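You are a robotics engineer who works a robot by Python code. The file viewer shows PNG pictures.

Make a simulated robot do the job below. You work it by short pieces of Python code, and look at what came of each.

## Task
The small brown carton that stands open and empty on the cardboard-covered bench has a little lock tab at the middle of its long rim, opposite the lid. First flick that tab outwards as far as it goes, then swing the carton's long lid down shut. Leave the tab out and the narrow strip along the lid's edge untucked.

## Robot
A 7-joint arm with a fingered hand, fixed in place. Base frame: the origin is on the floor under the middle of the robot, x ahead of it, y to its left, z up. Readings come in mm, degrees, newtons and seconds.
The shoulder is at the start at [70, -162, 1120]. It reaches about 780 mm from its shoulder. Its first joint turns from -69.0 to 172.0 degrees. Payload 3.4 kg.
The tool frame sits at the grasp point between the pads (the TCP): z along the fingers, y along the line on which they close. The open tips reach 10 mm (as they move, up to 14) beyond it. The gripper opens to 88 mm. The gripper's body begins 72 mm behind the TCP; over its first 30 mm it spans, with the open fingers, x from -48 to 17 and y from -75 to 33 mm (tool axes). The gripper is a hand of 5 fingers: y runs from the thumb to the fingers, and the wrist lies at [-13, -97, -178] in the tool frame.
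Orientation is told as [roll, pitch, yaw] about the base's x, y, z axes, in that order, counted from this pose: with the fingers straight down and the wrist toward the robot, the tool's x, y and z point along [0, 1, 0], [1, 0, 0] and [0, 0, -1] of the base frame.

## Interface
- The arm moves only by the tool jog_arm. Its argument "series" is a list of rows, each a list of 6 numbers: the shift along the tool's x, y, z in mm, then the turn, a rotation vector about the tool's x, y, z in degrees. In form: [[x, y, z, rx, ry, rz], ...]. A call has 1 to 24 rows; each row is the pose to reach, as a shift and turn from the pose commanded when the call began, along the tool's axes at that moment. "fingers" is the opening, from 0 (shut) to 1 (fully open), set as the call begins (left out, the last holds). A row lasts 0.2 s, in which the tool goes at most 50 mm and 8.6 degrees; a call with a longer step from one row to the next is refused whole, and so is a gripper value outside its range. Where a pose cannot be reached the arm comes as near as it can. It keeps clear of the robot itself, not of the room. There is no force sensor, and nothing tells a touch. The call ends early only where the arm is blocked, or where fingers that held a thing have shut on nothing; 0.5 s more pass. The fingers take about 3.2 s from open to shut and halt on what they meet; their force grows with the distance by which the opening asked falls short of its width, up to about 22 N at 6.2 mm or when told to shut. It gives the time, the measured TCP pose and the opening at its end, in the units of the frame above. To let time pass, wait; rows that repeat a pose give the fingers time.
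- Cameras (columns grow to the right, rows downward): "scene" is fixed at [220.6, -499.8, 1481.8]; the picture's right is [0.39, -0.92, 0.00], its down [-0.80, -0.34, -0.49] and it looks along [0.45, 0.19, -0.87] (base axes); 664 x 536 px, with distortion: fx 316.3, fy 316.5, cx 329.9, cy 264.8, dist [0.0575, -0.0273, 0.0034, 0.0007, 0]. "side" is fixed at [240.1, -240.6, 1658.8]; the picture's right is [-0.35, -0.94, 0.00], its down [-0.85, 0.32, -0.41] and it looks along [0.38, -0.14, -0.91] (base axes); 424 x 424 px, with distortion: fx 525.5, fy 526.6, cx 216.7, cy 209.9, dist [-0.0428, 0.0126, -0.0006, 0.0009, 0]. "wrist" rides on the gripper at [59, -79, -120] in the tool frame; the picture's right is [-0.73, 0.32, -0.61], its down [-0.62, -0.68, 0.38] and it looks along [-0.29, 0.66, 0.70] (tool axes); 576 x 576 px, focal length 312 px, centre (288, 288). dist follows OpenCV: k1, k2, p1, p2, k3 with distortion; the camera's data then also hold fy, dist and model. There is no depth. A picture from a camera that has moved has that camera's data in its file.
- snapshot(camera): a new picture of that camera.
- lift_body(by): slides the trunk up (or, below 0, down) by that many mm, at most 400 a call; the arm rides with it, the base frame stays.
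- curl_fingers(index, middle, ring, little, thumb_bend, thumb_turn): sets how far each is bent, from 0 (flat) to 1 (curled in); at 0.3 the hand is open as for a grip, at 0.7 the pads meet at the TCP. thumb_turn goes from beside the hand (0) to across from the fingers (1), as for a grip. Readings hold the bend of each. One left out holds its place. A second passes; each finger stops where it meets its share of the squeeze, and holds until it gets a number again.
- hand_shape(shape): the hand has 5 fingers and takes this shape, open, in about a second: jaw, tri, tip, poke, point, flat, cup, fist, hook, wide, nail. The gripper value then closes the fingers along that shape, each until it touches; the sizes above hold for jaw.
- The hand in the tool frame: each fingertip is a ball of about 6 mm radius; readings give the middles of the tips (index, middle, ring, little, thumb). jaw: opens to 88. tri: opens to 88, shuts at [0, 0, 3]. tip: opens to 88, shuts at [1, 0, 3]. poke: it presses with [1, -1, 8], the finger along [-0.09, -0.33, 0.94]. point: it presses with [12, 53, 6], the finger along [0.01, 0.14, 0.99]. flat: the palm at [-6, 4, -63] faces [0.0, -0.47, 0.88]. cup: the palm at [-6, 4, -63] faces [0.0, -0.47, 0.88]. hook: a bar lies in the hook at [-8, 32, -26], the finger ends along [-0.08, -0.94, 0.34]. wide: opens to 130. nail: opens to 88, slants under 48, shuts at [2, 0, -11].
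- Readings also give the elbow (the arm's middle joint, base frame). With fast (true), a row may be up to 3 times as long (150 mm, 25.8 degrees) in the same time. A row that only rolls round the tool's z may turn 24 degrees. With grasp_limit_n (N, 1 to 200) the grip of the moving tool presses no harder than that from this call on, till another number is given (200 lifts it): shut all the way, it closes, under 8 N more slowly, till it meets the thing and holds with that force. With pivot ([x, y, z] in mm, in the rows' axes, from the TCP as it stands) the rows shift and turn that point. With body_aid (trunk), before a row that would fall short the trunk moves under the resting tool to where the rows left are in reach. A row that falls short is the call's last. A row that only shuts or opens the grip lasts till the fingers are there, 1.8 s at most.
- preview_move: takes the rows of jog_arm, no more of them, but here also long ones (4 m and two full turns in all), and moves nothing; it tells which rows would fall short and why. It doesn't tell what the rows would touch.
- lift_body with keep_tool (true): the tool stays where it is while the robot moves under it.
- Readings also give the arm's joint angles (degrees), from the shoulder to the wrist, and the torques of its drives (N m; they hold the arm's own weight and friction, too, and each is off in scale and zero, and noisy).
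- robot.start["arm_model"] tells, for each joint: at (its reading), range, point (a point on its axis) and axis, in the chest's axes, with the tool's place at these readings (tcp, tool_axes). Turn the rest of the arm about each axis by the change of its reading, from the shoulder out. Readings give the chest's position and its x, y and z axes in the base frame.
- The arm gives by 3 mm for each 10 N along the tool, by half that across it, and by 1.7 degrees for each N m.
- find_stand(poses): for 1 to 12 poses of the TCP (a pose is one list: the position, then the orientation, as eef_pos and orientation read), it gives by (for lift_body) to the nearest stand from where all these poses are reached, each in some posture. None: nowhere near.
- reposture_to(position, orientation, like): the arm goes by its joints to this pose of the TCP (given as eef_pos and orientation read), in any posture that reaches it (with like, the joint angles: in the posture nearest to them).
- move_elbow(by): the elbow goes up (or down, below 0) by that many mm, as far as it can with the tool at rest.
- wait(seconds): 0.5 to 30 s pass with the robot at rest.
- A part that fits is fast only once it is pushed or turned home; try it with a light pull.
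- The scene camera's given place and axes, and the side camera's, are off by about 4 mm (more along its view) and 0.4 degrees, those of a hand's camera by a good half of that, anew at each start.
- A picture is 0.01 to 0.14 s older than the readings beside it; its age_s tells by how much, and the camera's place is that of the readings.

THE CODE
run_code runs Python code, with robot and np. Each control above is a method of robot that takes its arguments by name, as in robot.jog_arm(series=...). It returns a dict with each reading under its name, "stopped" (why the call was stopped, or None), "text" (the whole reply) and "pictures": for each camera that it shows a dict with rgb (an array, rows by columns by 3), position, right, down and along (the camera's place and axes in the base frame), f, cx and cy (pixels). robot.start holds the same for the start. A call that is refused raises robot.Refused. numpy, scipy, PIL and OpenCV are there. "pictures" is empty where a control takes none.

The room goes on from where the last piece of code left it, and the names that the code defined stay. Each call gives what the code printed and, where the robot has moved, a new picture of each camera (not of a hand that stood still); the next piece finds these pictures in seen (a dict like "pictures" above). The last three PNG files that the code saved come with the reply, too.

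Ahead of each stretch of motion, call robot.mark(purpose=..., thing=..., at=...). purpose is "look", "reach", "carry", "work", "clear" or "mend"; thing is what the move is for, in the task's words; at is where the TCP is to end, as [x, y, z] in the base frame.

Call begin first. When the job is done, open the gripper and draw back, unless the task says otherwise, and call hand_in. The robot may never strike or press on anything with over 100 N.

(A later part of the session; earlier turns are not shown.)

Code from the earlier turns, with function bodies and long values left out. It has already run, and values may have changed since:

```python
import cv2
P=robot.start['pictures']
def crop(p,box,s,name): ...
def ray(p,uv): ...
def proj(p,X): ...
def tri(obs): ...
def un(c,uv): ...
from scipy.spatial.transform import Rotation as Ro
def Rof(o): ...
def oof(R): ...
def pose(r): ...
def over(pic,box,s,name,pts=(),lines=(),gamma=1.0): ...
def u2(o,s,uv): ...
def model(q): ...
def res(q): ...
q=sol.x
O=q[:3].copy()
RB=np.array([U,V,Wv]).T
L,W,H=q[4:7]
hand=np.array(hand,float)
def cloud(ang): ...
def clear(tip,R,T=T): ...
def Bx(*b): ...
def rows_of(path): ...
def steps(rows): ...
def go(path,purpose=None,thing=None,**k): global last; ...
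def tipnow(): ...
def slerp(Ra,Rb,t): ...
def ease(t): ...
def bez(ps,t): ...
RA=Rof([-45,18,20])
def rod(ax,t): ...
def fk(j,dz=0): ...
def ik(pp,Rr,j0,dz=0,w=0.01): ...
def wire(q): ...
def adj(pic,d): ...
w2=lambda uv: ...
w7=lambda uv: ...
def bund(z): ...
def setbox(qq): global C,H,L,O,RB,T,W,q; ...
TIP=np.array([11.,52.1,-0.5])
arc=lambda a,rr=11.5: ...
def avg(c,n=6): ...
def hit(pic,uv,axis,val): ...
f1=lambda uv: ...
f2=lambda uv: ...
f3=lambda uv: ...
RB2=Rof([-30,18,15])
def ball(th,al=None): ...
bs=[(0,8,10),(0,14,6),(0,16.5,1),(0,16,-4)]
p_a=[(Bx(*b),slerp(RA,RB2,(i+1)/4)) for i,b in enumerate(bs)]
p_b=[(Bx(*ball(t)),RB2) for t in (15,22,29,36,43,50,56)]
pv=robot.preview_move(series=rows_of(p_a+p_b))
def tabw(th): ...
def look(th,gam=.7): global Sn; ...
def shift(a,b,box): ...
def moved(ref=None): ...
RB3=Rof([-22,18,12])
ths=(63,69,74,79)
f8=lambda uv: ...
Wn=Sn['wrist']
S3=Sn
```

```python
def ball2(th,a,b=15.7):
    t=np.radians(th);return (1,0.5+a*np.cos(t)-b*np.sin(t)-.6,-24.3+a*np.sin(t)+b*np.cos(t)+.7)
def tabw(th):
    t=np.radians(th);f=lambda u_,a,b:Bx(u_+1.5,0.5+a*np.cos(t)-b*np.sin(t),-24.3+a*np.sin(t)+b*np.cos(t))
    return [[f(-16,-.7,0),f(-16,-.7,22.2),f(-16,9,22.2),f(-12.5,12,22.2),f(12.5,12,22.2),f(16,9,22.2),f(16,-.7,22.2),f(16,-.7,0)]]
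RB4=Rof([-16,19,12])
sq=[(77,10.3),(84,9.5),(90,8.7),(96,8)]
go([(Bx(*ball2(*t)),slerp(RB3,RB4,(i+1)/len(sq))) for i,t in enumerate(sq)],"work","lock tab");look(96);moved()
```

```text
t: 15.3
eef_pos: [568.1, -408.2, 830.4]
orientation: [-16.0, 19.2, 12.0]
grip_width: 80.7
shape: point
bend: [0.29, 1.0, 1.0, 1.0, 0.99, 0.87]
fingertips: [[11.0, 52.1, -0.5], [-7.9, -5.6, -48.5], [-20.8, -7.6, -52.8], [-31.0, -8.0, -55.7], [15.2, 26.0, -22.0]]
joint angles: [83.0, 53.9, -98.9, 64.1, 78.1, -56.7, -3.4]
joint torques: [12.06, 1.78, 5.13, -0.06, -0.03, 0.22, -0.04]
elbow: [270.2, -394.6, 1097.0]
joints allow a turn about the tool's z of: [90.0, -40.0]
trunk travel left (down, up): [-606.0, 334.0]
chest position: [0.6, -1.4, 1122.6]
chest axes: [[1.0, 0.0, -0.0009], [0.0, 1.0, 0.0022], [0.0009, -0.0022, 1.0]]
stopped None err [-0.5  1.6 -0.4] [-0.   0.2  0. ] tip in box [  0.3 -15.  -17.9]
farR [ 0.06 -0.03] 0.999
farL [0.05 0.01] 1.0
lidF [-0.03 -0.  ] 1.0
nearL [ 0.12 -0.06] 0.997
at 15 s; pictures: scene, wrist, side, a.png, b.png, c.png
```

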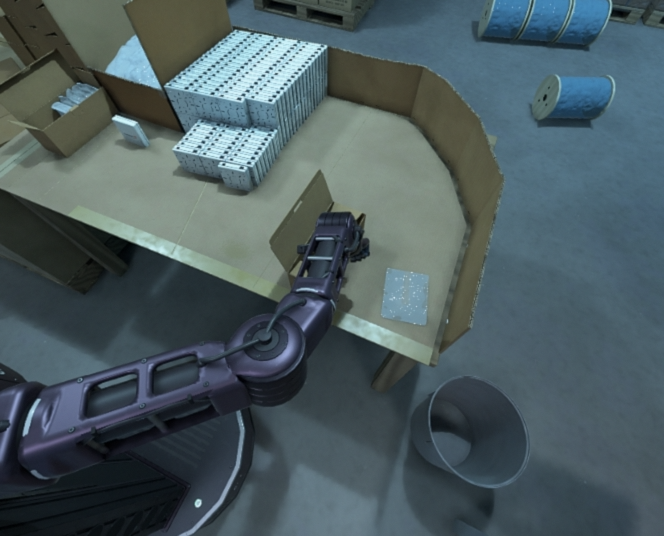

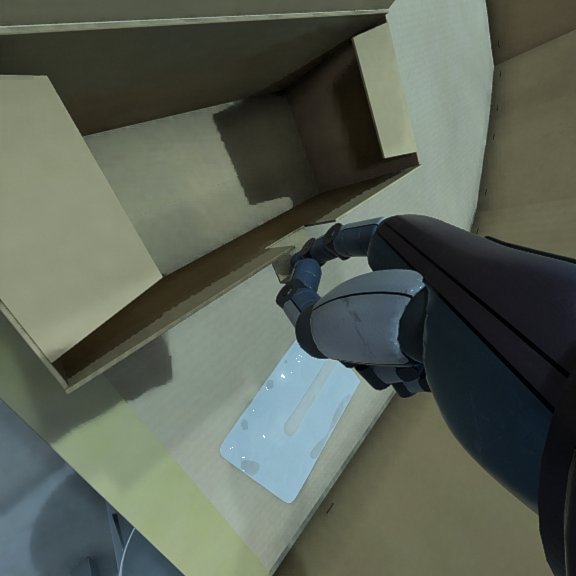

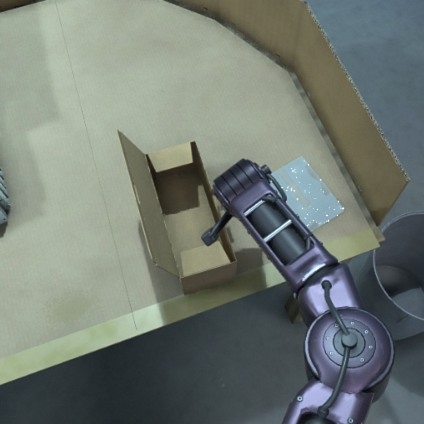

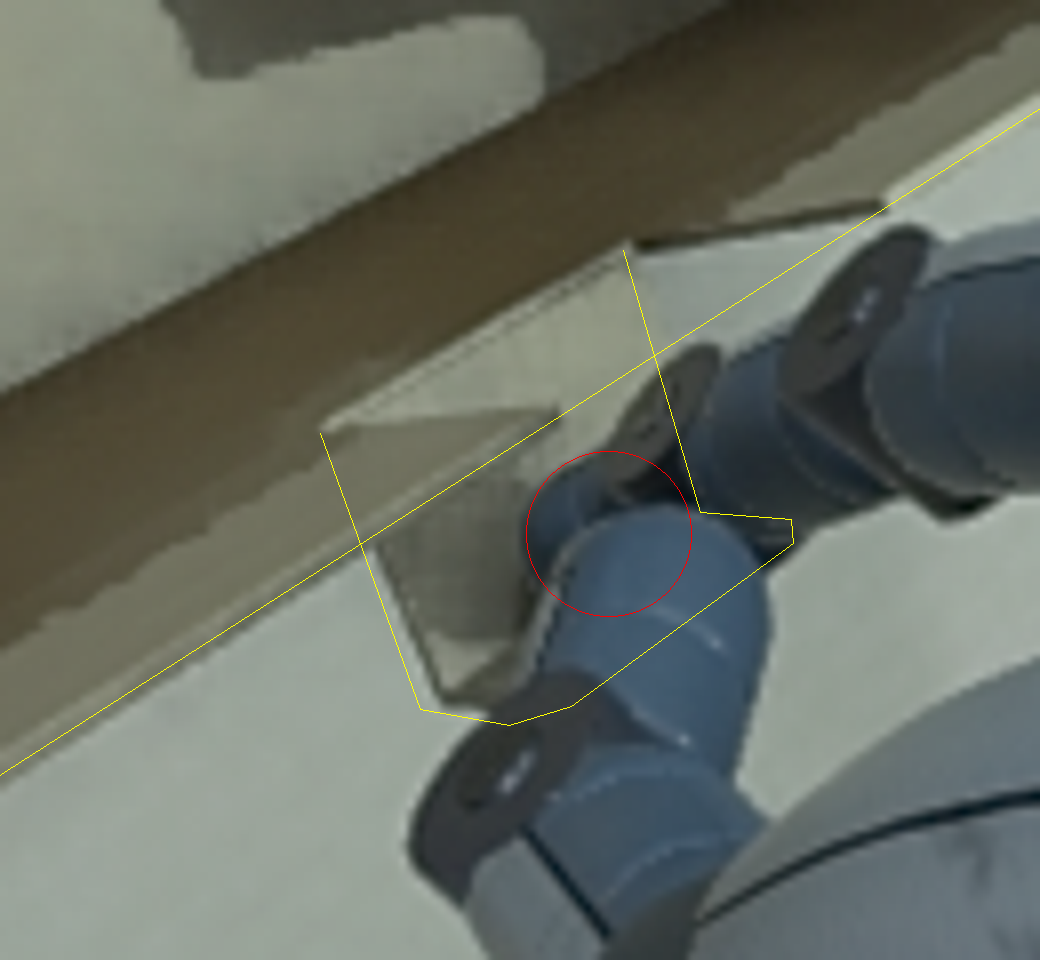

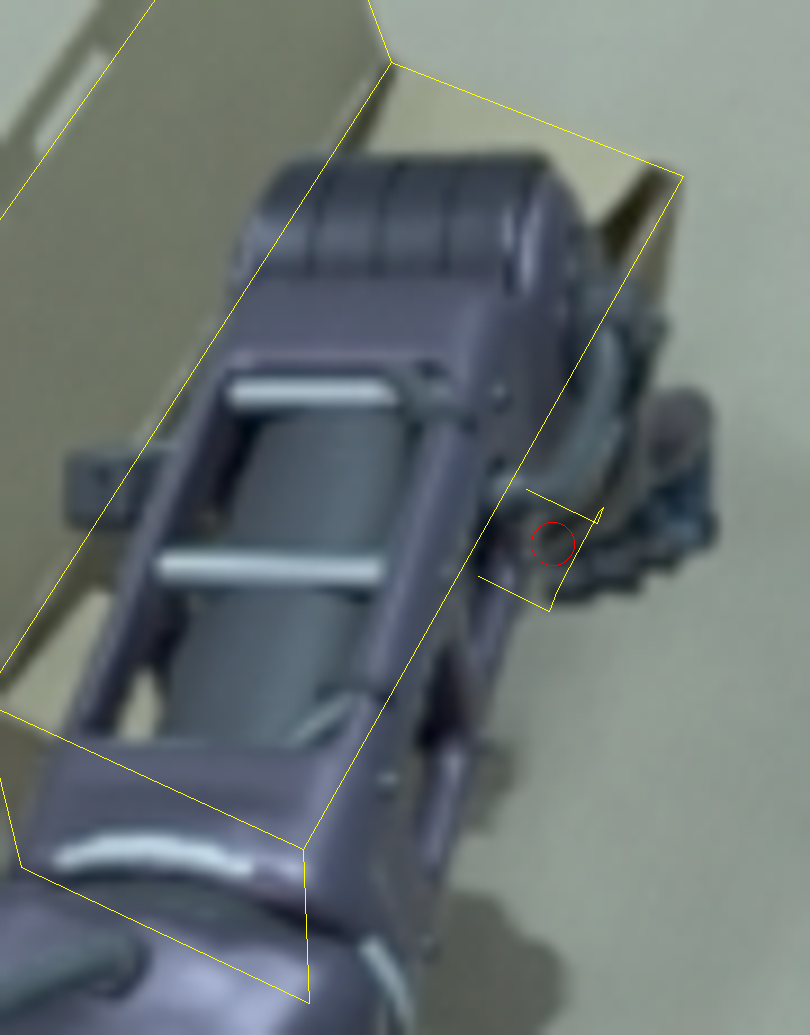

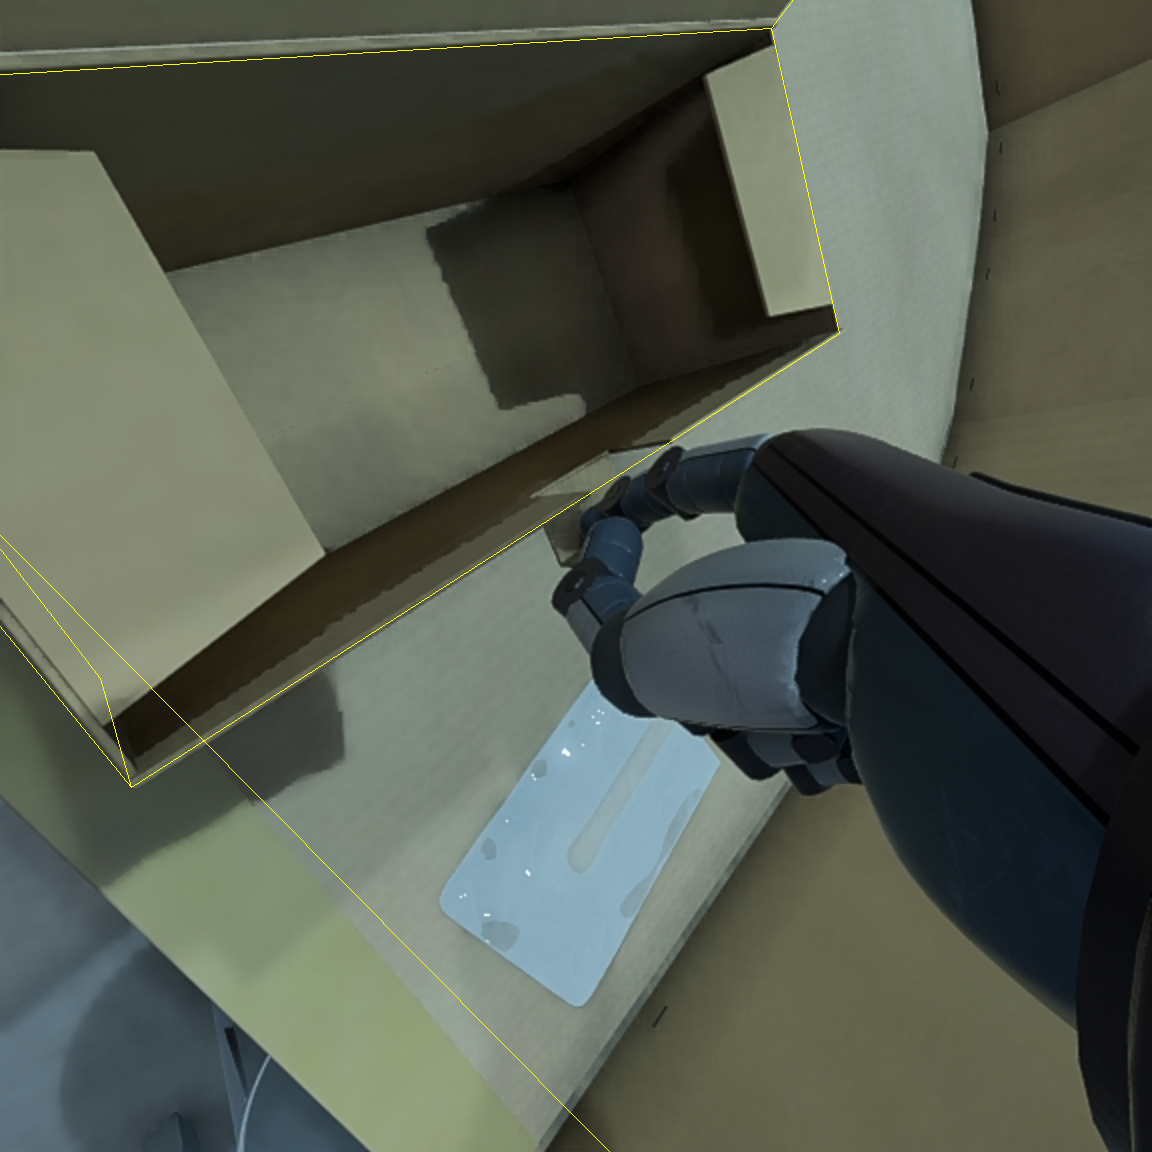

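```python
S4=Sn;Wn=Sn['wrist']
print(hit(Wn,f8((322,430)),0,-14.5),hit(Wn,f8((443,705)),0,-14.5))
RB5=Rof([-12,19,12])
go([(Bx(1,-15.8,-19.5),slerp(RB4,RB5,.5)),(Bx(1,-15.6,-21.8),RB5)],"work","lock tab");look(104);moved()
```

```text
[-14.5   0.8 -24.6] [-14.5 -21.  -24.3]
t: 16.1
eef_pos: [569.0, -408.7, 825.8]
orientation: [-12.1, 18.9, 12.0]
grip_width: 80.7
shape: point
bend: [0.3, 1.0, 1.0, 1.0, 0.99, 0.87]
fingertips: [[11.0, 52.1, -0.5], [-7.9, -5.6, -48.5], [-20.8, -7.6, -52.8], [-31.0, -8.0, -55.7], [15.2, 26.0, -22.0]]
joint angles: [81.6, 53.2, -97.1, 60.3, 82.7, -56.4, -6.6]
joint torques: [10.89, 1.73, 4.45, 0.82, 0.08, 0.1, -0.01]
elbow: [275.5, -392.2, 1090.0]
joints allow a turn about the tool's z of: [100.0, -30.0]
trunk travel left (down, up): [-606.0, 334.0]
chest position: [0.3, -1.4, 1122.7]
chest axes: [[1.0, -0.0001, -0.0006], [0.0001, 1.0, 0.0022], [0.0006, -0.0022, 1.0]]
stopped None err [0.5 0.3 0.2] [-0.1 -0.1  0. ] tip in box [  1.5 -15.2 -21.5]
farR [ 0.05 -0.03] 0.999
farL [0.04 0.02] 1.0
lidF [-0.02 -0.03] 1.0
nearL [ 0.1  -0.06] 0.997
at 16 s; pictures: scene, wrist, side, a.png, b.png, c.png
```

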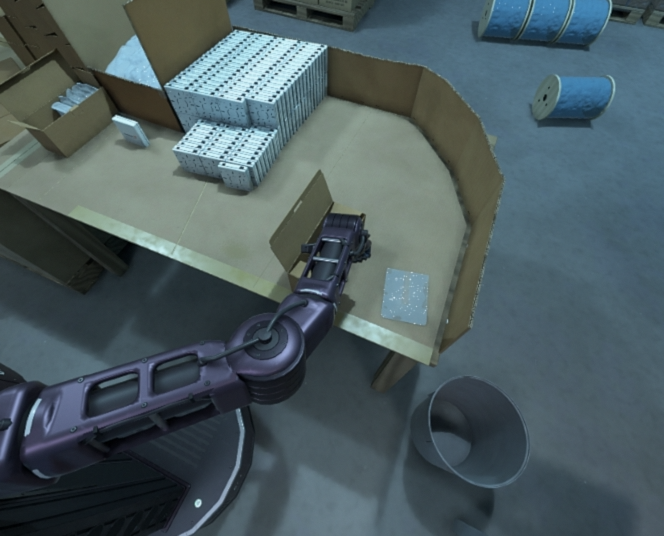

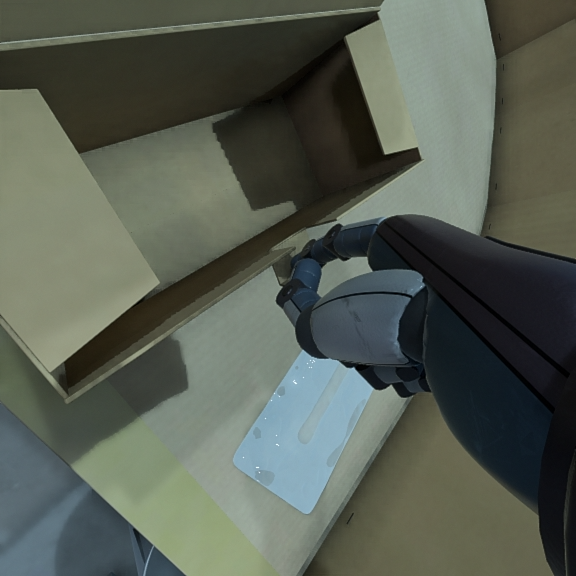

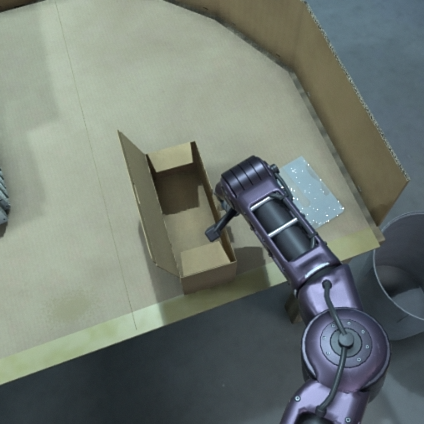

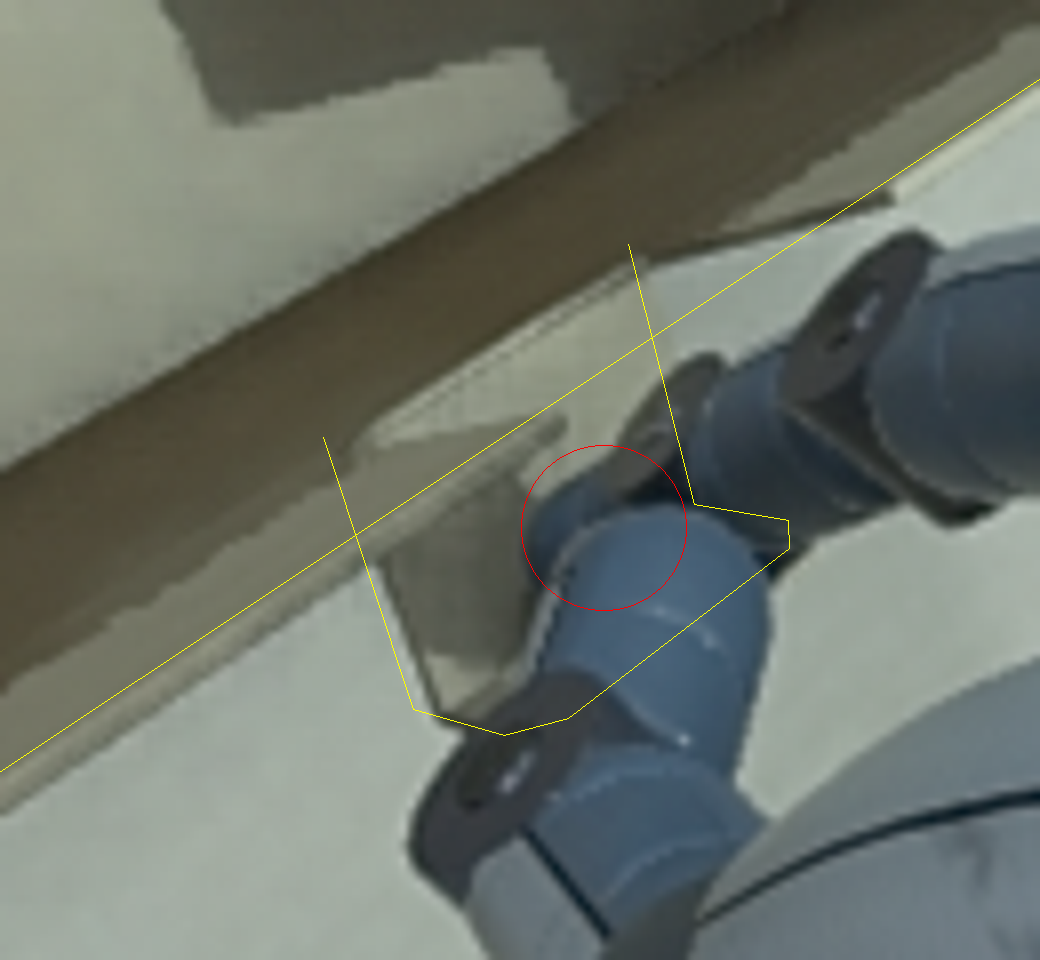

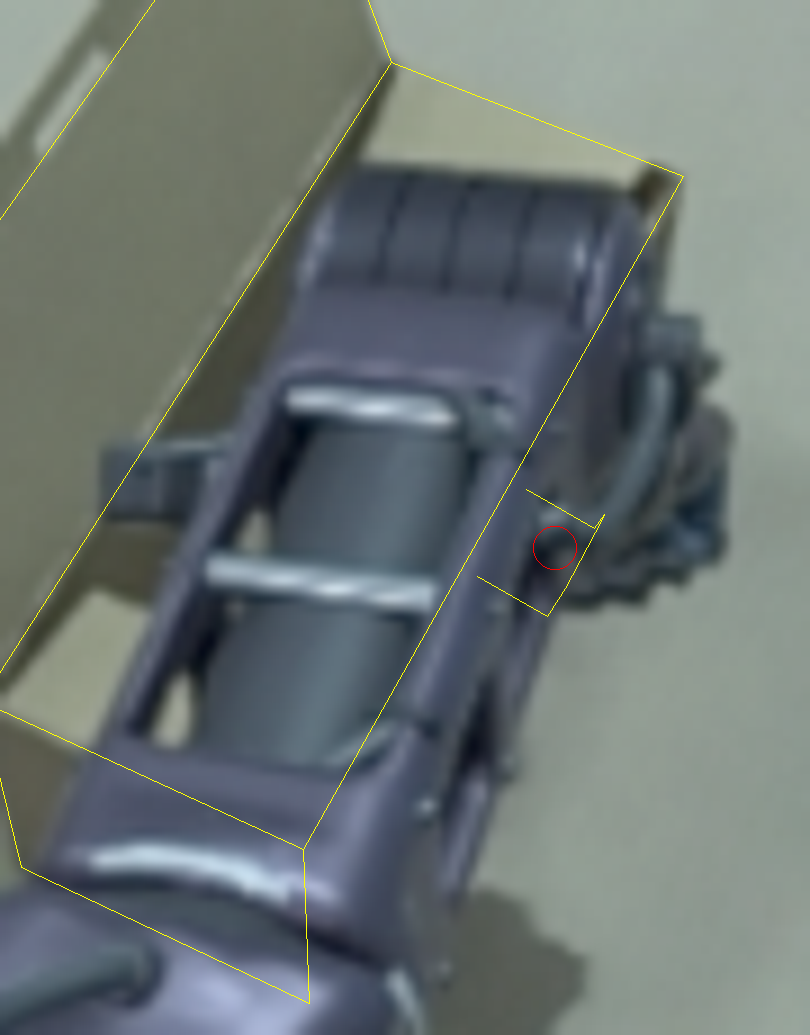

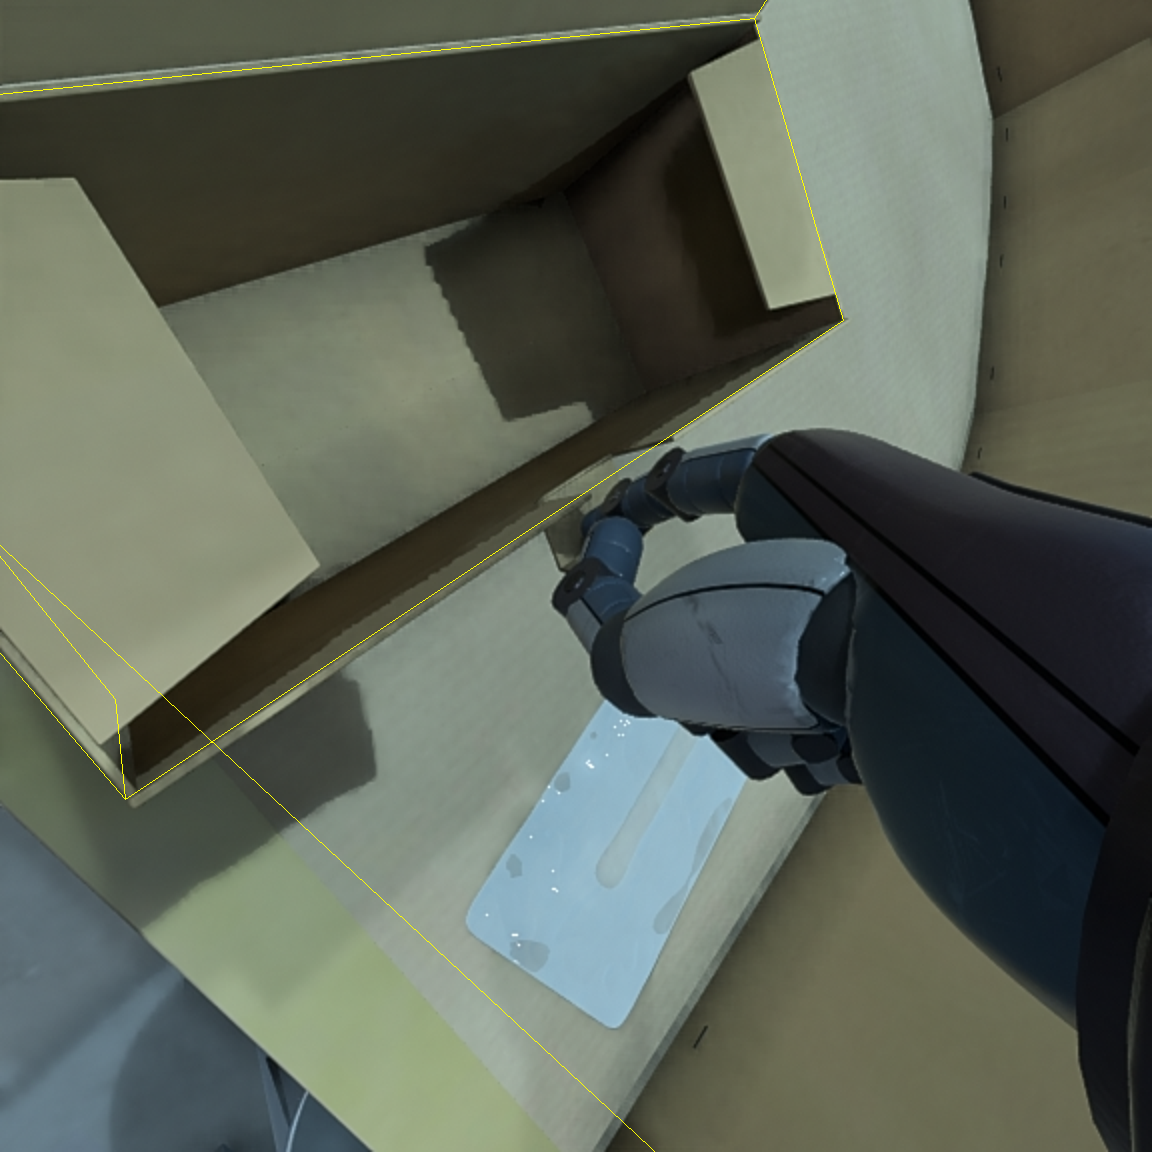

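```python
S5=Sn;Wn=Sn['wrist']
print(hit(Wn,f8((645,265)),0,17.5),hit(Wn,f8((340,452)),0,-14.5),hit(Wn,f8((440,727)),0,-14.5))
print(hit(S4['wrist'],f8((630,250)),0,17.5))
for a_,b_ in ((S3,S4),(S4,S5)):
    print([shift(a_['wrist'],b_['wrist'],bx) for bx in ((326,229,340,246),(303,244,314,258),(282,284,298,300))])
over(S4['wrist'],(255,210,345,300),11,'a.png',gamma=.8)
over(S5['wrist'],(255,210,345,300),11,'b.png',gamma=.8)
j=np.array(last['joint angles']);J=[]
for i in range(7):
    d=np.zeros(7);d[i]=.1;a1,b1,_=fk(j+d);a0,b0,_=fk(j);J.append((a1+b1@TIP-a0-b0@TIP)/np.radians(.1)/1000)
J=np.array(J);print(J.round(2))
dt=np.array(last['joint torques'])-np.array([12.06, 1.78, 5.13, -0.06, -0.03, 0.22, -0.04])
print('force on tip',np.linalg.lstsq(J,-dt,rcond=None)[0])
```

```text
[ 17.5  -1.1 -24.3] [-14.5  -0.6 -23.9] [-14.5 -22.4 -28.1]
[ 17.5   0.6 -24.2]
[(array([0.14, 0.47]), 0.948), (array([ 0.05, -0.15]), 0.98), (array([ 1.97, -2.66]), 0.416)]
[(array([0.21, 0.93]), 0.991), (array([0.7 , 0.41]), 0.981), (array([-2.35,  2.32]), 0.859)]
[[ 0.31 -0.    0.54]
 [-0.22 -0.58  0.03]
 [ 0.23  0.14  0.3 ]
 [-0.03  0.4  -0.02]
 [-0.03  0.19 -0.01]
 [ 0.21  0.05  0.08]
 [ 0.02 -0.    0.01]]
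force on tip [ 1.97760169 -1.12624767  0.99424536]
at 16 s; pictures: a.png, b.png
```

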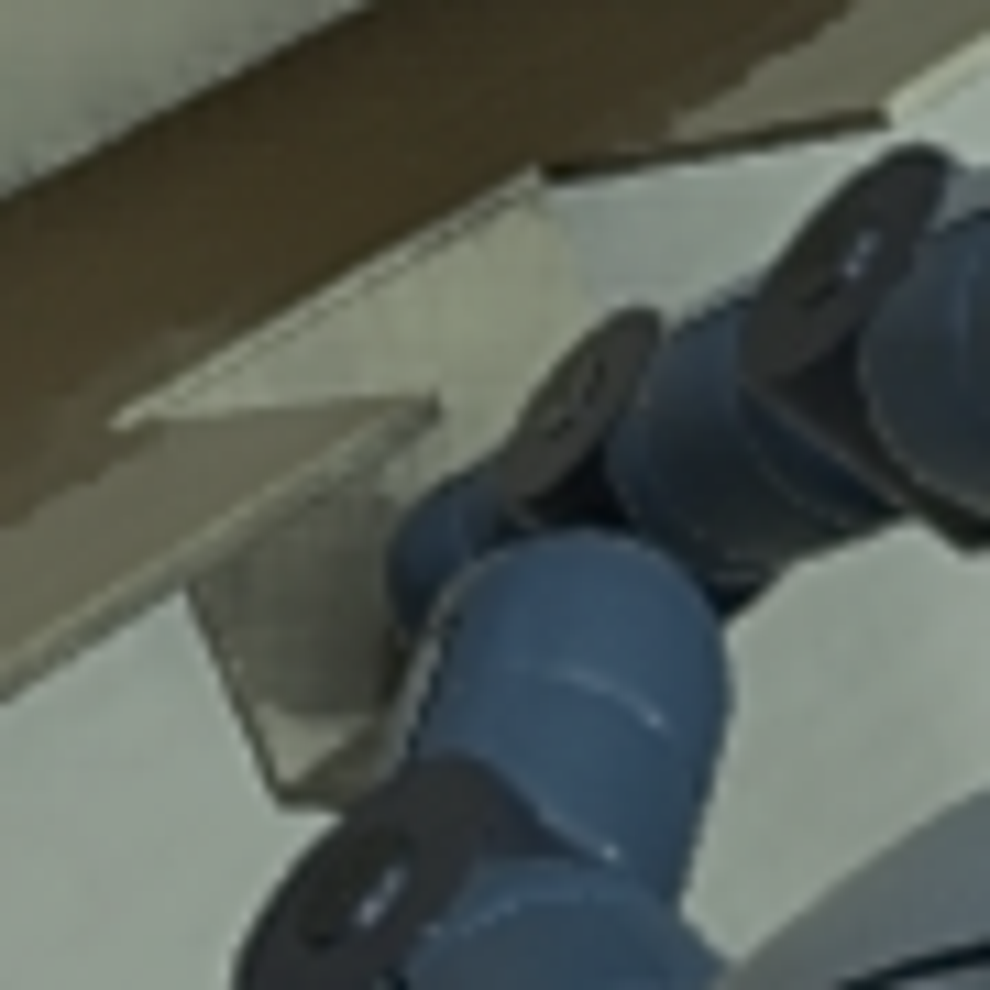

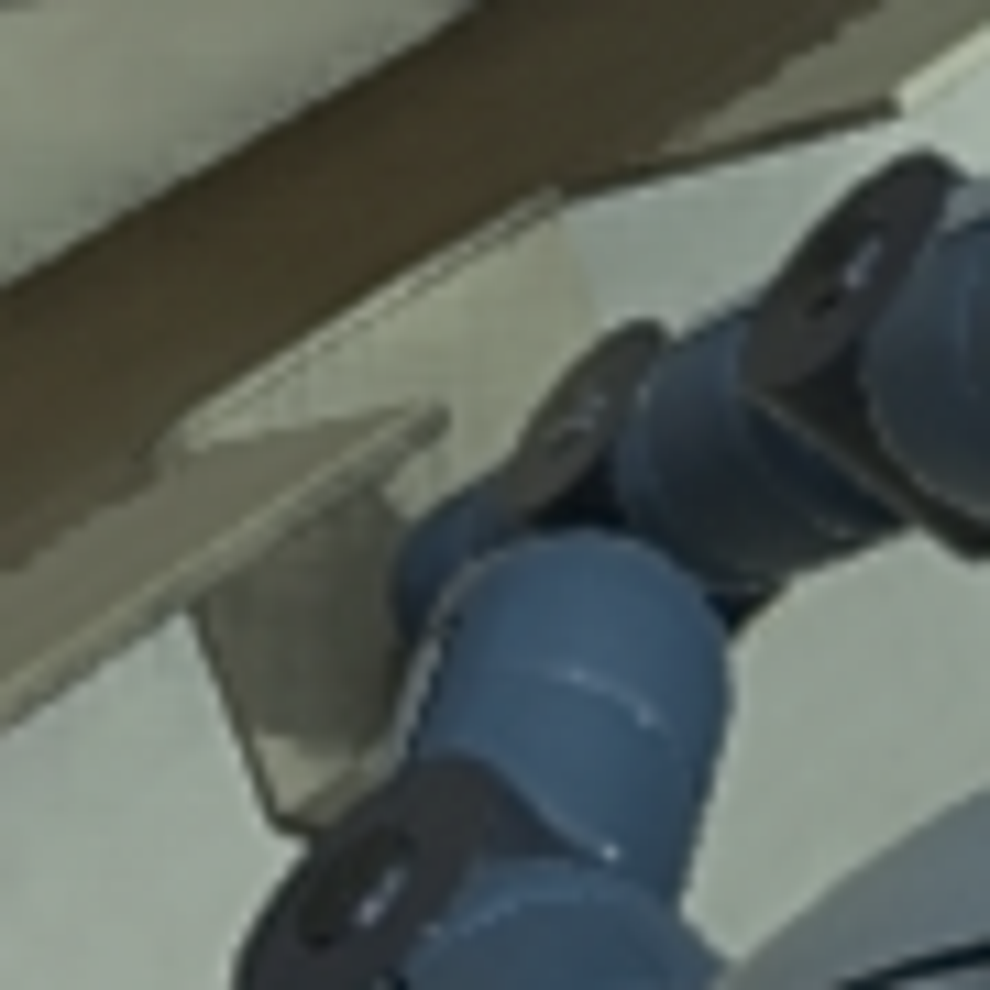

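```python
go([(Bx(1,-16,-23.8),RB5),(Bx(1,-16.2,-25.8),RB5)],"work","lock tab");look(114);moved();S6=Sn
print([shift(S5['wrist'],S6['wrist'],bx) for bx in ((326,229,340,246),(303,244,314,258))])
over(S6['wrist'],(255,210,345,300),11,'b.png',gamma=.8)
```

```text
t: 17.0
eef_pos: [569.1, -408.5, 825.0]
orientation: [-11.8, 18.1, 11.9]
grip_width: 80.7
shape: point
bend: [0.31, 1.0, 1.0, 1.0, 0.99, 0.87]
fingertips: [[11.3, 51.0, -0.2], [-7.9, -5.6, -48.5], [-20.8, -7.6, -52.8], [-31.0, -8.0, -55.7], [15.2, 26.0, -22.0]]
joint angles: [81.2, 53.3, -96.8, 60.2, 82.8, -55.5, -6.6]
joint torques: [7.5, 1.01, 2.74, 1.2, 0.26, -0.33, -0.02]
elbow: [272.6, -393.7, 1086.2]
joints allow a turn about the tool's z of: [100.0, -30.0]
trunk travel left (down, up): [-606.0, 334.0]
chest position: [-2.0, -2.5, 1122.9]
chest axes: [[1.0, -0.0001, 0.0005], [0.0001, 1.0, 0.0017], [-0.0005, -0.0017, 1.0]]
stopped None err [0.7 1.1 3.4] [ 0.4 -0.8 -0.2] tip in box [  1.9 -15.  -21.6]
farR [ 0.05 -0.03] 0.999
farL [0.06 0.01] 0.999
lidF [ 0.   -0.08] 1.0
nearL [ 0.1  -0.05] 0.994
[(array([-0.63,  0.5 ]), 0.992), (array([-0.53,  0.23]), 0.987)]
at 17 s; pictures: scene, wrist, side, a.png, c.png, b.png
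```

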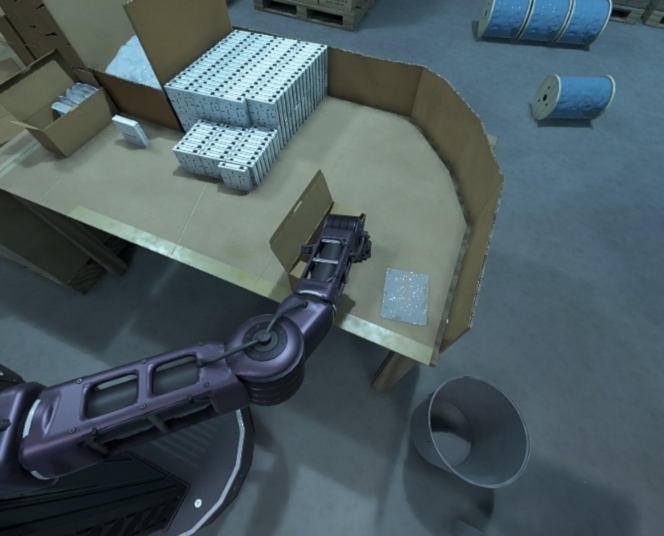

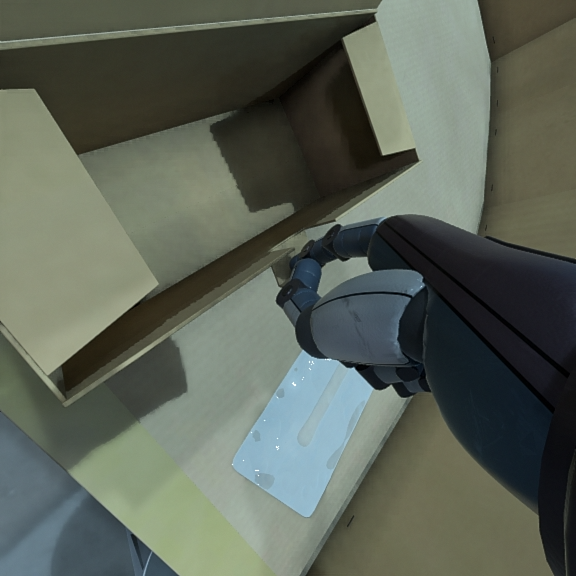

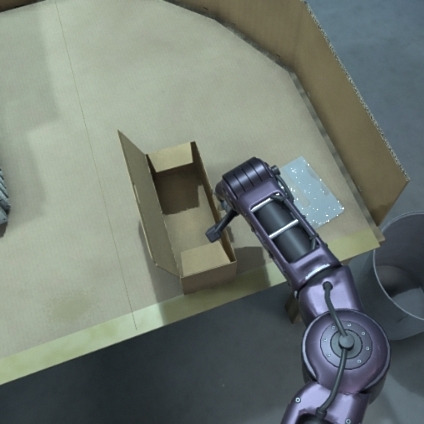

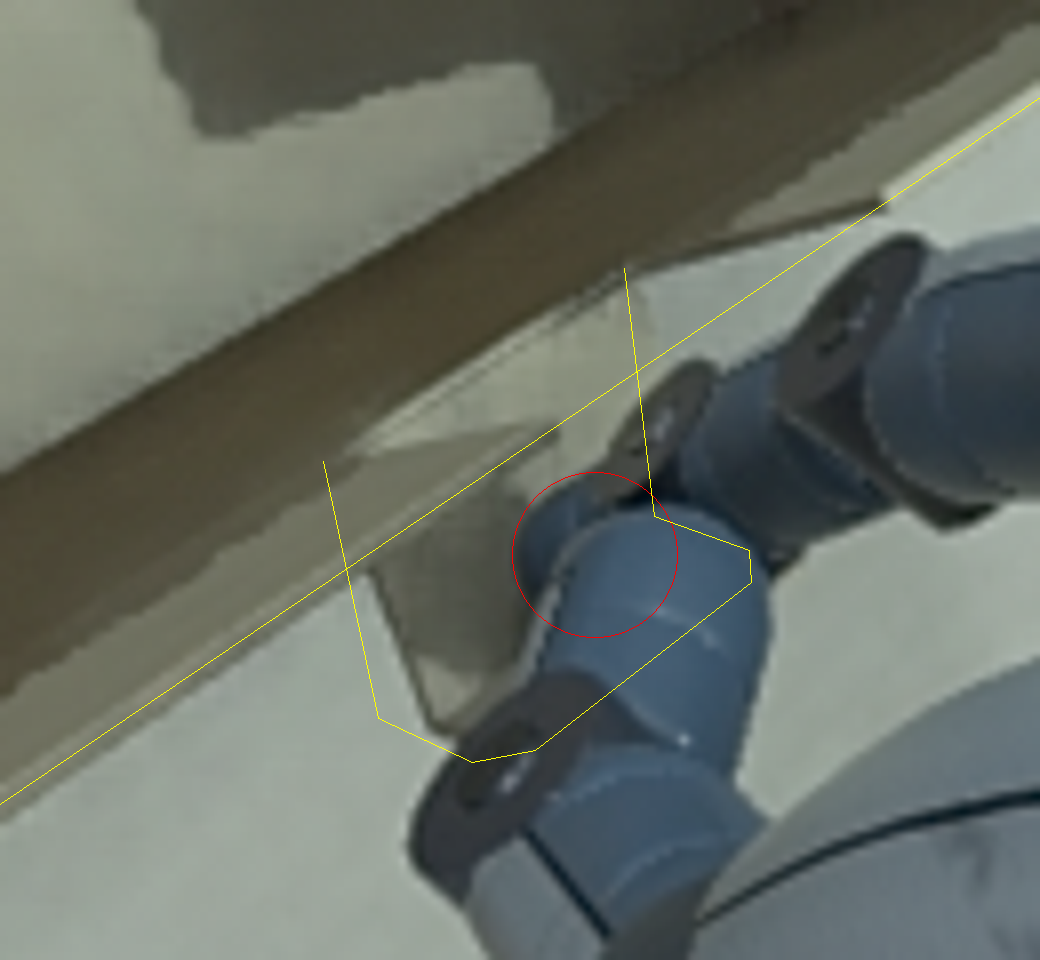

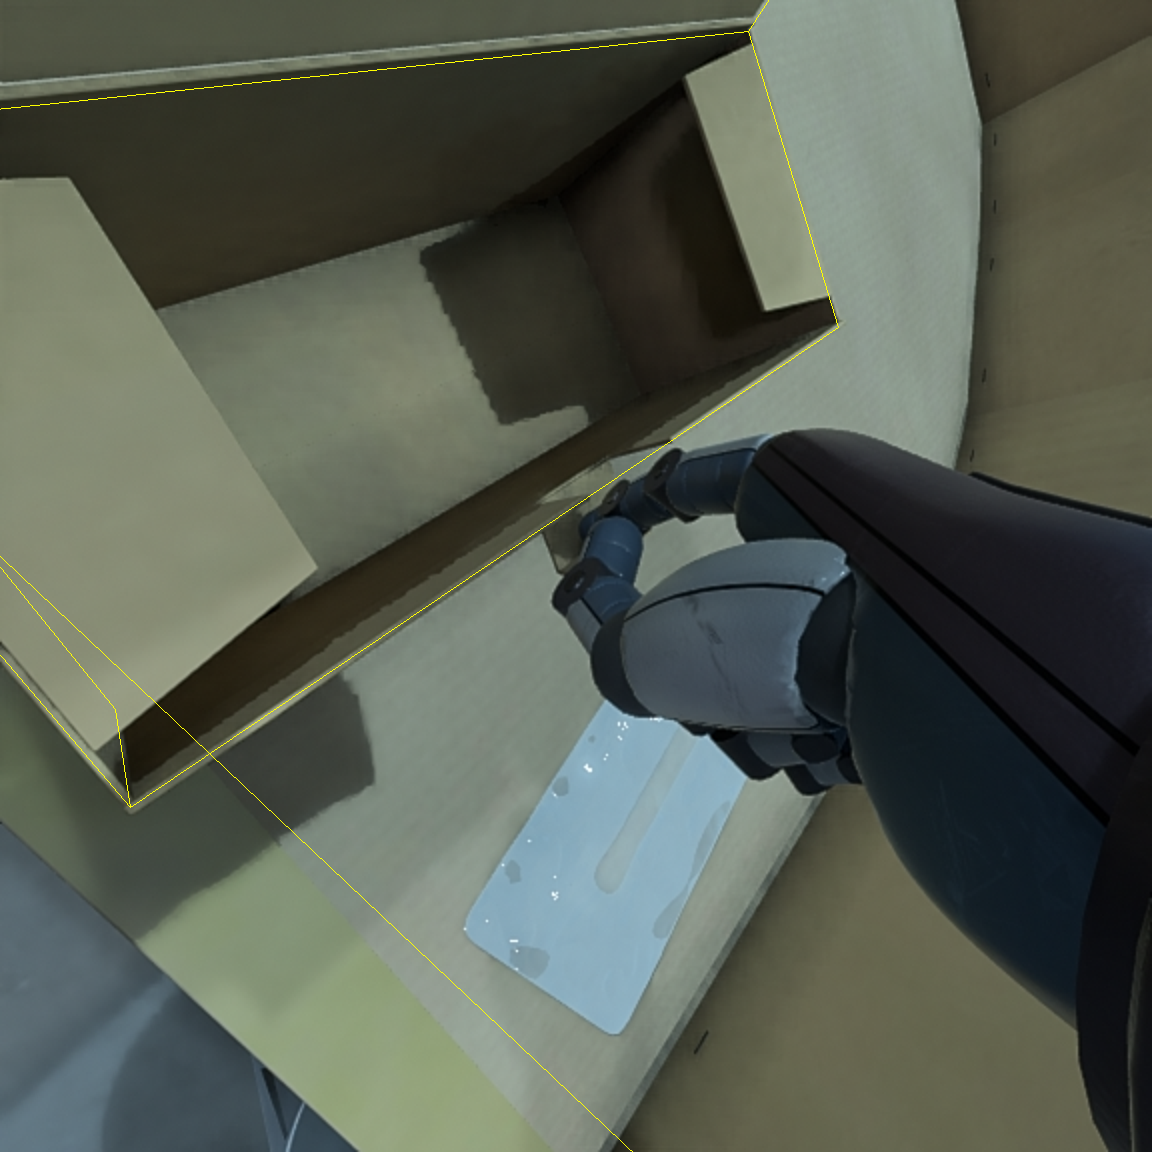

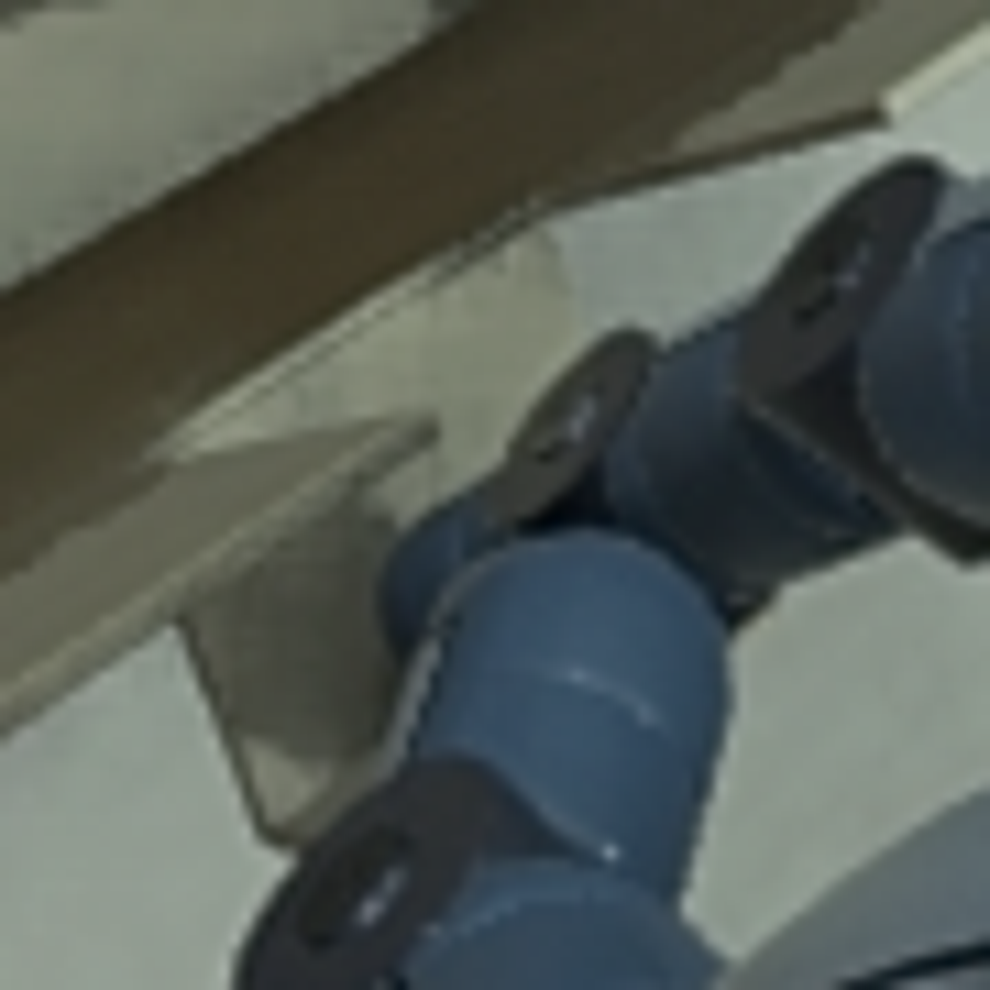

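```python
def lidpt(u_,ang,rho,off):
    t=np.radians(ang);return Bx(u_,W-rho*np.cos(t)+off*np.sin(t),rho*np.sin(t)+off*np.cos(t))
def lidclear(tip,Rr,ang):
    pp=(tip+(hand[:,:3]-TIP)@Rr.T-O)@RB;t=np.radians(ang)
    rho=-(pp[:,1]-W)*np.cos(t)+pp[:,2]*np.sin(t);off=(pp[:,1]-W)*np.sin(t)+pp[:,2]*np.cos(t)
    d=np.sqrt(np.maximum(abs(pp[:,0])-L/2,0)**2+(rho-np.clip(rho,0,116))**2+off**2)-hand[:,3]-1
    return d.min(),d.argmin()
jn=np.array(last['joint angles']);out=[]
for u_ in (-100,-80,-40):
  for ro in range(-60,1,10):
    for pi in range(-60,11,10):
      for ya in range(-50,21,10):
        Rr=Rof([ro,pi,ya]);tip=lidpt(u_,108.6,82,7)
        c=lidclear(tip,Rr,108.6)
        if c[0]>2:
            out.append((np.degrees(Ro.from_matrix(Rr@RB5.T).magnitude()),u_,ro,pi,ya,c))
out.sort(key=lambda t:t[0])
for o in out[:70]:
    Rr=Rof(o[2:5]);tip=lidpt(o[1],108.6,82,18)
    j,e=ik(tip-Rr@TIP,Rr,jn)
    print(round(o[0]),o[1:5],round(o[5][0]),o[5][1],j.round(),round(e,1),fk(j)[2][3].round())
```

```text
36 (-100, -40, 0, 20) 3 0 [ 100.   60. -119.  132.   27.  -81.   52.] 0.0 [ 246. -416. 1138.]
40 (-100, -30, -10, -10) 3 0 [ 120.   32. -147.  127.   46.  -81.  106.] 10.6 [ 317. -311. 1234.]
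40 (-100, -40, -10, 10) 4 0 [ 117.   44. -147.  132.   24.  -81.   87.] 12.7 [ 289. -364. 1205.]
41 (-100, -40, -10, 0) 4 15 [ 119.   34. -147.  127.   40.  -81.   94.] 25.6 [ 312. -322. 1227.]
41 (-100, -40, -10, 20) 2 0 [  93.   63. -118.  135.   11.  -81.   60.] 0.0 [ 233. -426. 1116.]
44 (-100, -50, 10, -20) 2 15 [ 120.   15. -147.  106.   82.  -81.   79.] 10.6 [ 342. -226. 1253.]
44 (-100, -30, -20, 0) 2 0 [ 115.   45. -147.  132.   20.  -81.  102.] 25.2 [ 286. -371. 1193.]
44 (-100, -40, -10, -10) 4 15 [ 120.   25. -147.  121.   54.  -81.  100.] 31.1 [ 330. -279. 1241.]
45 (-100, -30, -10, -20) 3 0 [ 120.   24. -147.  121.   58.  -81.  112.] 13.7 [ 331. -273. 1244.]
47 (-100, -50, -10, 10) 5 15 [ 117.   40. -147.  128.   28.  -81.   82.] 40.3 [ 301. -347. 1212.]
48 (-100, -40, -20, 10) 4 0 [  6.  19. -11. 134. -21. -81.  -5.] 0.0 [ 129. -257.  830.]
48 (-100, -30, -20, -10) 3 0 [ 117.   35. -147.  126.   37.  -81.  110.] 39.7 [ 315. -324. 1218.]
48 (-100, -60, 10, -10) 4 15 [ 120.   15. -147.  110.   74.  -81.   72.] 32.3 [ 342. -229. 1252.]
48 (-100, -50, -10, 0) 5 15 [ 119.   28. -147.  122.   46.  -81.   89.] 50.1 [ 326. -294. 1234.]
49 (-100, -50, -10, 20) 5 0 [ 114.   49. -147.  133.   11.  -81.   75.] 20.6 [ 274. -386. 1184.]
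49 (-100, -50, 0, -20) 3 18 [ 120.   15. -147.  109.   76.  -81.   89.] 31.8 [ 343. -226. 1250.]
49 (-100, -40, -20, 0) 5 0 [ 116.   39. -147.  127.   28.  -81.   98.] 50.6 [ 304. -345. 1207.]
49 (-100, -50, 10, -30) 5 18 [ 120.   13. -147.  100.   90.  -81.   80.] 22.2 [ 346. -216. 1250.]
49 (-80, -50, 10, -30) 5 18 [ 118.   12. -147.   94.   90.  -81.   76.] 20.7 [ 350. -212. 1241.]
49 (-40, -50, 10, -30) 5 18 [ 114.   10. -147.   82.   90.  -81.   69.] 17.4 [ 360. -201. 1222.]
49 (-100, -40, -10, -20) 6 15 [ 120.   19. -147.  115.   66.  -81.  104.] 33.5 [ 340. -246. 1246.]
50 (-100, -40, 0, -30) 2 18 [ 120.   15. -147.  107.   82.  -81.   99.] 10.7 [ 344. -225. 1251.]
51 (-100, -60, 10, -20) 6 18 [ 120.   13. -147.  104.   82.  -81.   73.] 40.4 [ 346. -214. 1250.]
51 (-80, -60, 10, -20) 5 19 [ 118.   12. -147.   99.   81.  -81.   70.] 36.9 [ 350. -213. 1241.]
51 (-40, -60, 10, -20) 5 19 [ 114.   11. -147.   87.   81.  -81.   63.] 28.6 [ 360. -203. 1221.]
51 (-100, -50, -10, -10) 6 18 [ 119.   20. -147.  116.   60.  -81.   94.] 54.1 [ 339. -253. 1243.]
51 (-100, -60, 0, 0) 3 18 [ 120.   21. -147.  117.   57.  -81.   77.] 51.2 [ 335. -260. 1246.]
51 (-100, -60, 0, 10) 2 15 [ 119.   30. -147.  123.   43.  -81.   72.] 46.2 [ 321. -303. 1234.]
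52 (-100, -40, -20, -10) 7 0 [ 118.   27. -147.  120.   47.  -81.  105.] 59.9 [ 331. -289. 1229.]
52 (-100, -60, 0, -10) 4 18 [ 120.   16. -147.  111.   69.  -81.   80.] 54.8 [ 343. -231. 1249.]
52 (-100, -30, -10, -30) 4 0 [ 120.   18. -147.  115.   70.  -81.  116.] 15.2 [ 341. -242. 1247.]
53 (-100, -40, 10, -40) 3 0 [ 120.   14. -147.   95.   97.  -81.   87.] 5.9 [ 345. -219. 1249.]
53 (-80, -40, 10, -40) 3 0 [ 118.   13. -147.   89.   98.  -81.   83.] 6.4 [ 350. -214. 1241.]
53 (-40, -40, 10, -40) 3 0 [ 114.   10. -147.   76.   98.  -81.   75.] 7.8 [ 360. -202. 1221.]
53 (-100, -30, -20, -20) 5 0 [ 118.   25. -147.  120.   53.  -81.  116.] 45.5 [ 334. -276. 1234.]
53 (-100, -60, 0, 20) 2 15 [ 117.   41. -147.  130.   25.  -81.   65.] 34.5 [ 295. -355. 1210.]
54 (-100, -30, -30, 0) 3 0 [  6.  30. -22. 133. -27. -81.  25.] 0.0 [ 126. -307.  851.]
54 (-100, -50, -20, 10) 7 0 [  7.  19. -18. 132. -34. -81.  -3.] 0.0 [ 130. -256.  830.]
54 (-100, -50, 0, -30) 4 18 [ 119.   12. -147.  103.   84.  -81.   91.] 40.0 [ 347. -213. 1248.]
54 (-80, -50, 0, -30) 3 18 [ 117.   12. -147.   98.   83.  -81.   87.] 37.1 [ 352. -212. 1239.]
54 (-40, -50, 0, -30) 3 18 [ 113.   10. -147.   87.   83.  -81.   80.] 30.0 [ 360. -202. 1220.]
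54 (-100, -50, -20, 20) 5 0 [ 12.  45. -32. 134. -21. -81.  18.] 0.0 [ 142. -371.  903.]
55 (-100, -50, -10, -20) 6 18 [ 119.   15. -147.  110.   71.  -81.   97.] 57.6 [ 346. -227. 1245.]
55 (-100, -60, 10, -30) 8 18 [ 119.   11. -147.   99.   89.  -81.   75.] 52.4 [ 349. -207. 1247.]
55 (-80, -60, 10, -30) 8 18 [ 117.   11. -147.   93.   89.  -81.   71.] 50.9 [ 353. -206. 1237.]
55 (-40, -60, 10, -30) 8 18 [ 113.    9. -147.   81.   87.  -81.   63.] 46.6 [ 362. -197. 1216.]
55 (-100, -50, -20, 0) 8 0 [  8.   5. -16. 127. -49. -81.  -8.] 0.0 [ 138. -181.  818.]
56 (-100, -60, -10, 10) 7 15 [ 117.   35. -147.  124.   32.  -81.   77.] 68.1 [ 313. -328. 1217.]
56 (-100, -60, 0, -20) 6 18 [ 119.   13. -147.  106.   78.  -81.   82.] 60.8 [ 347. -214. 1248.]
56 (-80, -60, 0, -20) 4 19 [ 117.   13. -147.  101.   76.  -81.   79.] 56.2 [ 352. -214. 1238.]
56 (-40, -60, 0, -20) 2 19 [ 113.   11. -147.   90.   74.  -81.   73.] 45.3 [ 360. -207. 1218.]
56 (-100, -40, -10, -30) 6 18 [ 119.   14. -147.  109.   76.  -81.  107.] 37.2 [ 346. -223. 1246.]
56 (-100, -50, 10, -40) 6 0 [ 119.   12. -147.   94.   97.  -81.   82.] 36.7 [ 349. -212. 1245.]
56 (-80, -50, 10, -40) 6 0 [ 117.   12. -147.   89.   96.  -81.   78.] 37.1 [ 353. -209. 1237.]
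56 (-40, -50, 10, -40) 6 0 [ 113.   10. -147.   77.   96.  -81.   71.] 37.5 [ 362. -199. 1217.]
56 (-100, -60, -10, 0) 6 18 [ 118.   23. -147.  117.   52.  -81.   83.] 75.8 [ 336. -270. 1237.]
56 (-100, -40, -30, 10) 4 0 [ 11.  44. -34. 133. -28. -81.  34.] 0.0 [ 137. -364.  894.]
57 (-100, -60, -10, 20) 7 15 [  7.  22. -18. 133. -29. -81. -19.] 0.0 [ 134. -271.  836.]
57 (-100, -30, -30, -10) 4 0 [ 113.   40. -147.  126.   24.  -81.  112.] 66.8 [ 305. -349. 1195.]
57 (-100, -40, -20, -20) 8 0 [ 118.   19. -147.  114.   61.  -81.  109.] 63.5 [ 343. -248. 1238.]
57 (-100, -20, -20, -30) 3 0 [ 118.   23. -147.  120.   56.  -81.  128.] 33.9 [ 337. -268. 1236.]
57 (-100, -40, 0, -40) 4 18 [ 119.   13. -147.  100.   90.  -81.  100.] 21.2 [ 347. -214. 1247.]
58 (-100, -40, -30, 0) 6 0 [  6.  21. -22. 130. -41. -81.  17.] 0.0 [ 126. -264.  832.]
58 (-100, -50, -20, -10) 10 0 [ 117.   21. -147.  115.   55.  -81.   99.] 81.6 [ 341. -260. 1233.]
58 (-100, -60, -10, -10) 7 18 [ 119.   17. -147.  111.   64.  -81.   87.] 79.8 [ 345. -235. 1242.]
59 (-100, -20, -30, -20) 3 0 [ 114.   35. -147.  124.   32.  -81.  123.] 60.8 [ 317. -328. 1206.]
59 (-100, -30, -20, -30) 5 0 [ 118.   18. -147.  114.   66.  -81.  120.] 47.7 [ 344. -241. 1240.]
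60 (-100, -60, 0, -30) 9 18 [ 118.   11. -147.  101.   85.  -81.   84.] 70.5 [ 350. -204. 1245.]
60 (-80, -60, 0, -30) 9 18 [ 116.   11. -147.   96.   84.  -81.   80.] 67.8 [ 355. -205. 1234.]
60 (-40, -60, 0, -30) 9 18 [ 112.   10. -147.   84.   82.  -81.   73.] 60.7 [ 363. -198. 1212.]
at 17 s; pictures: none, as the robot has not moved
```

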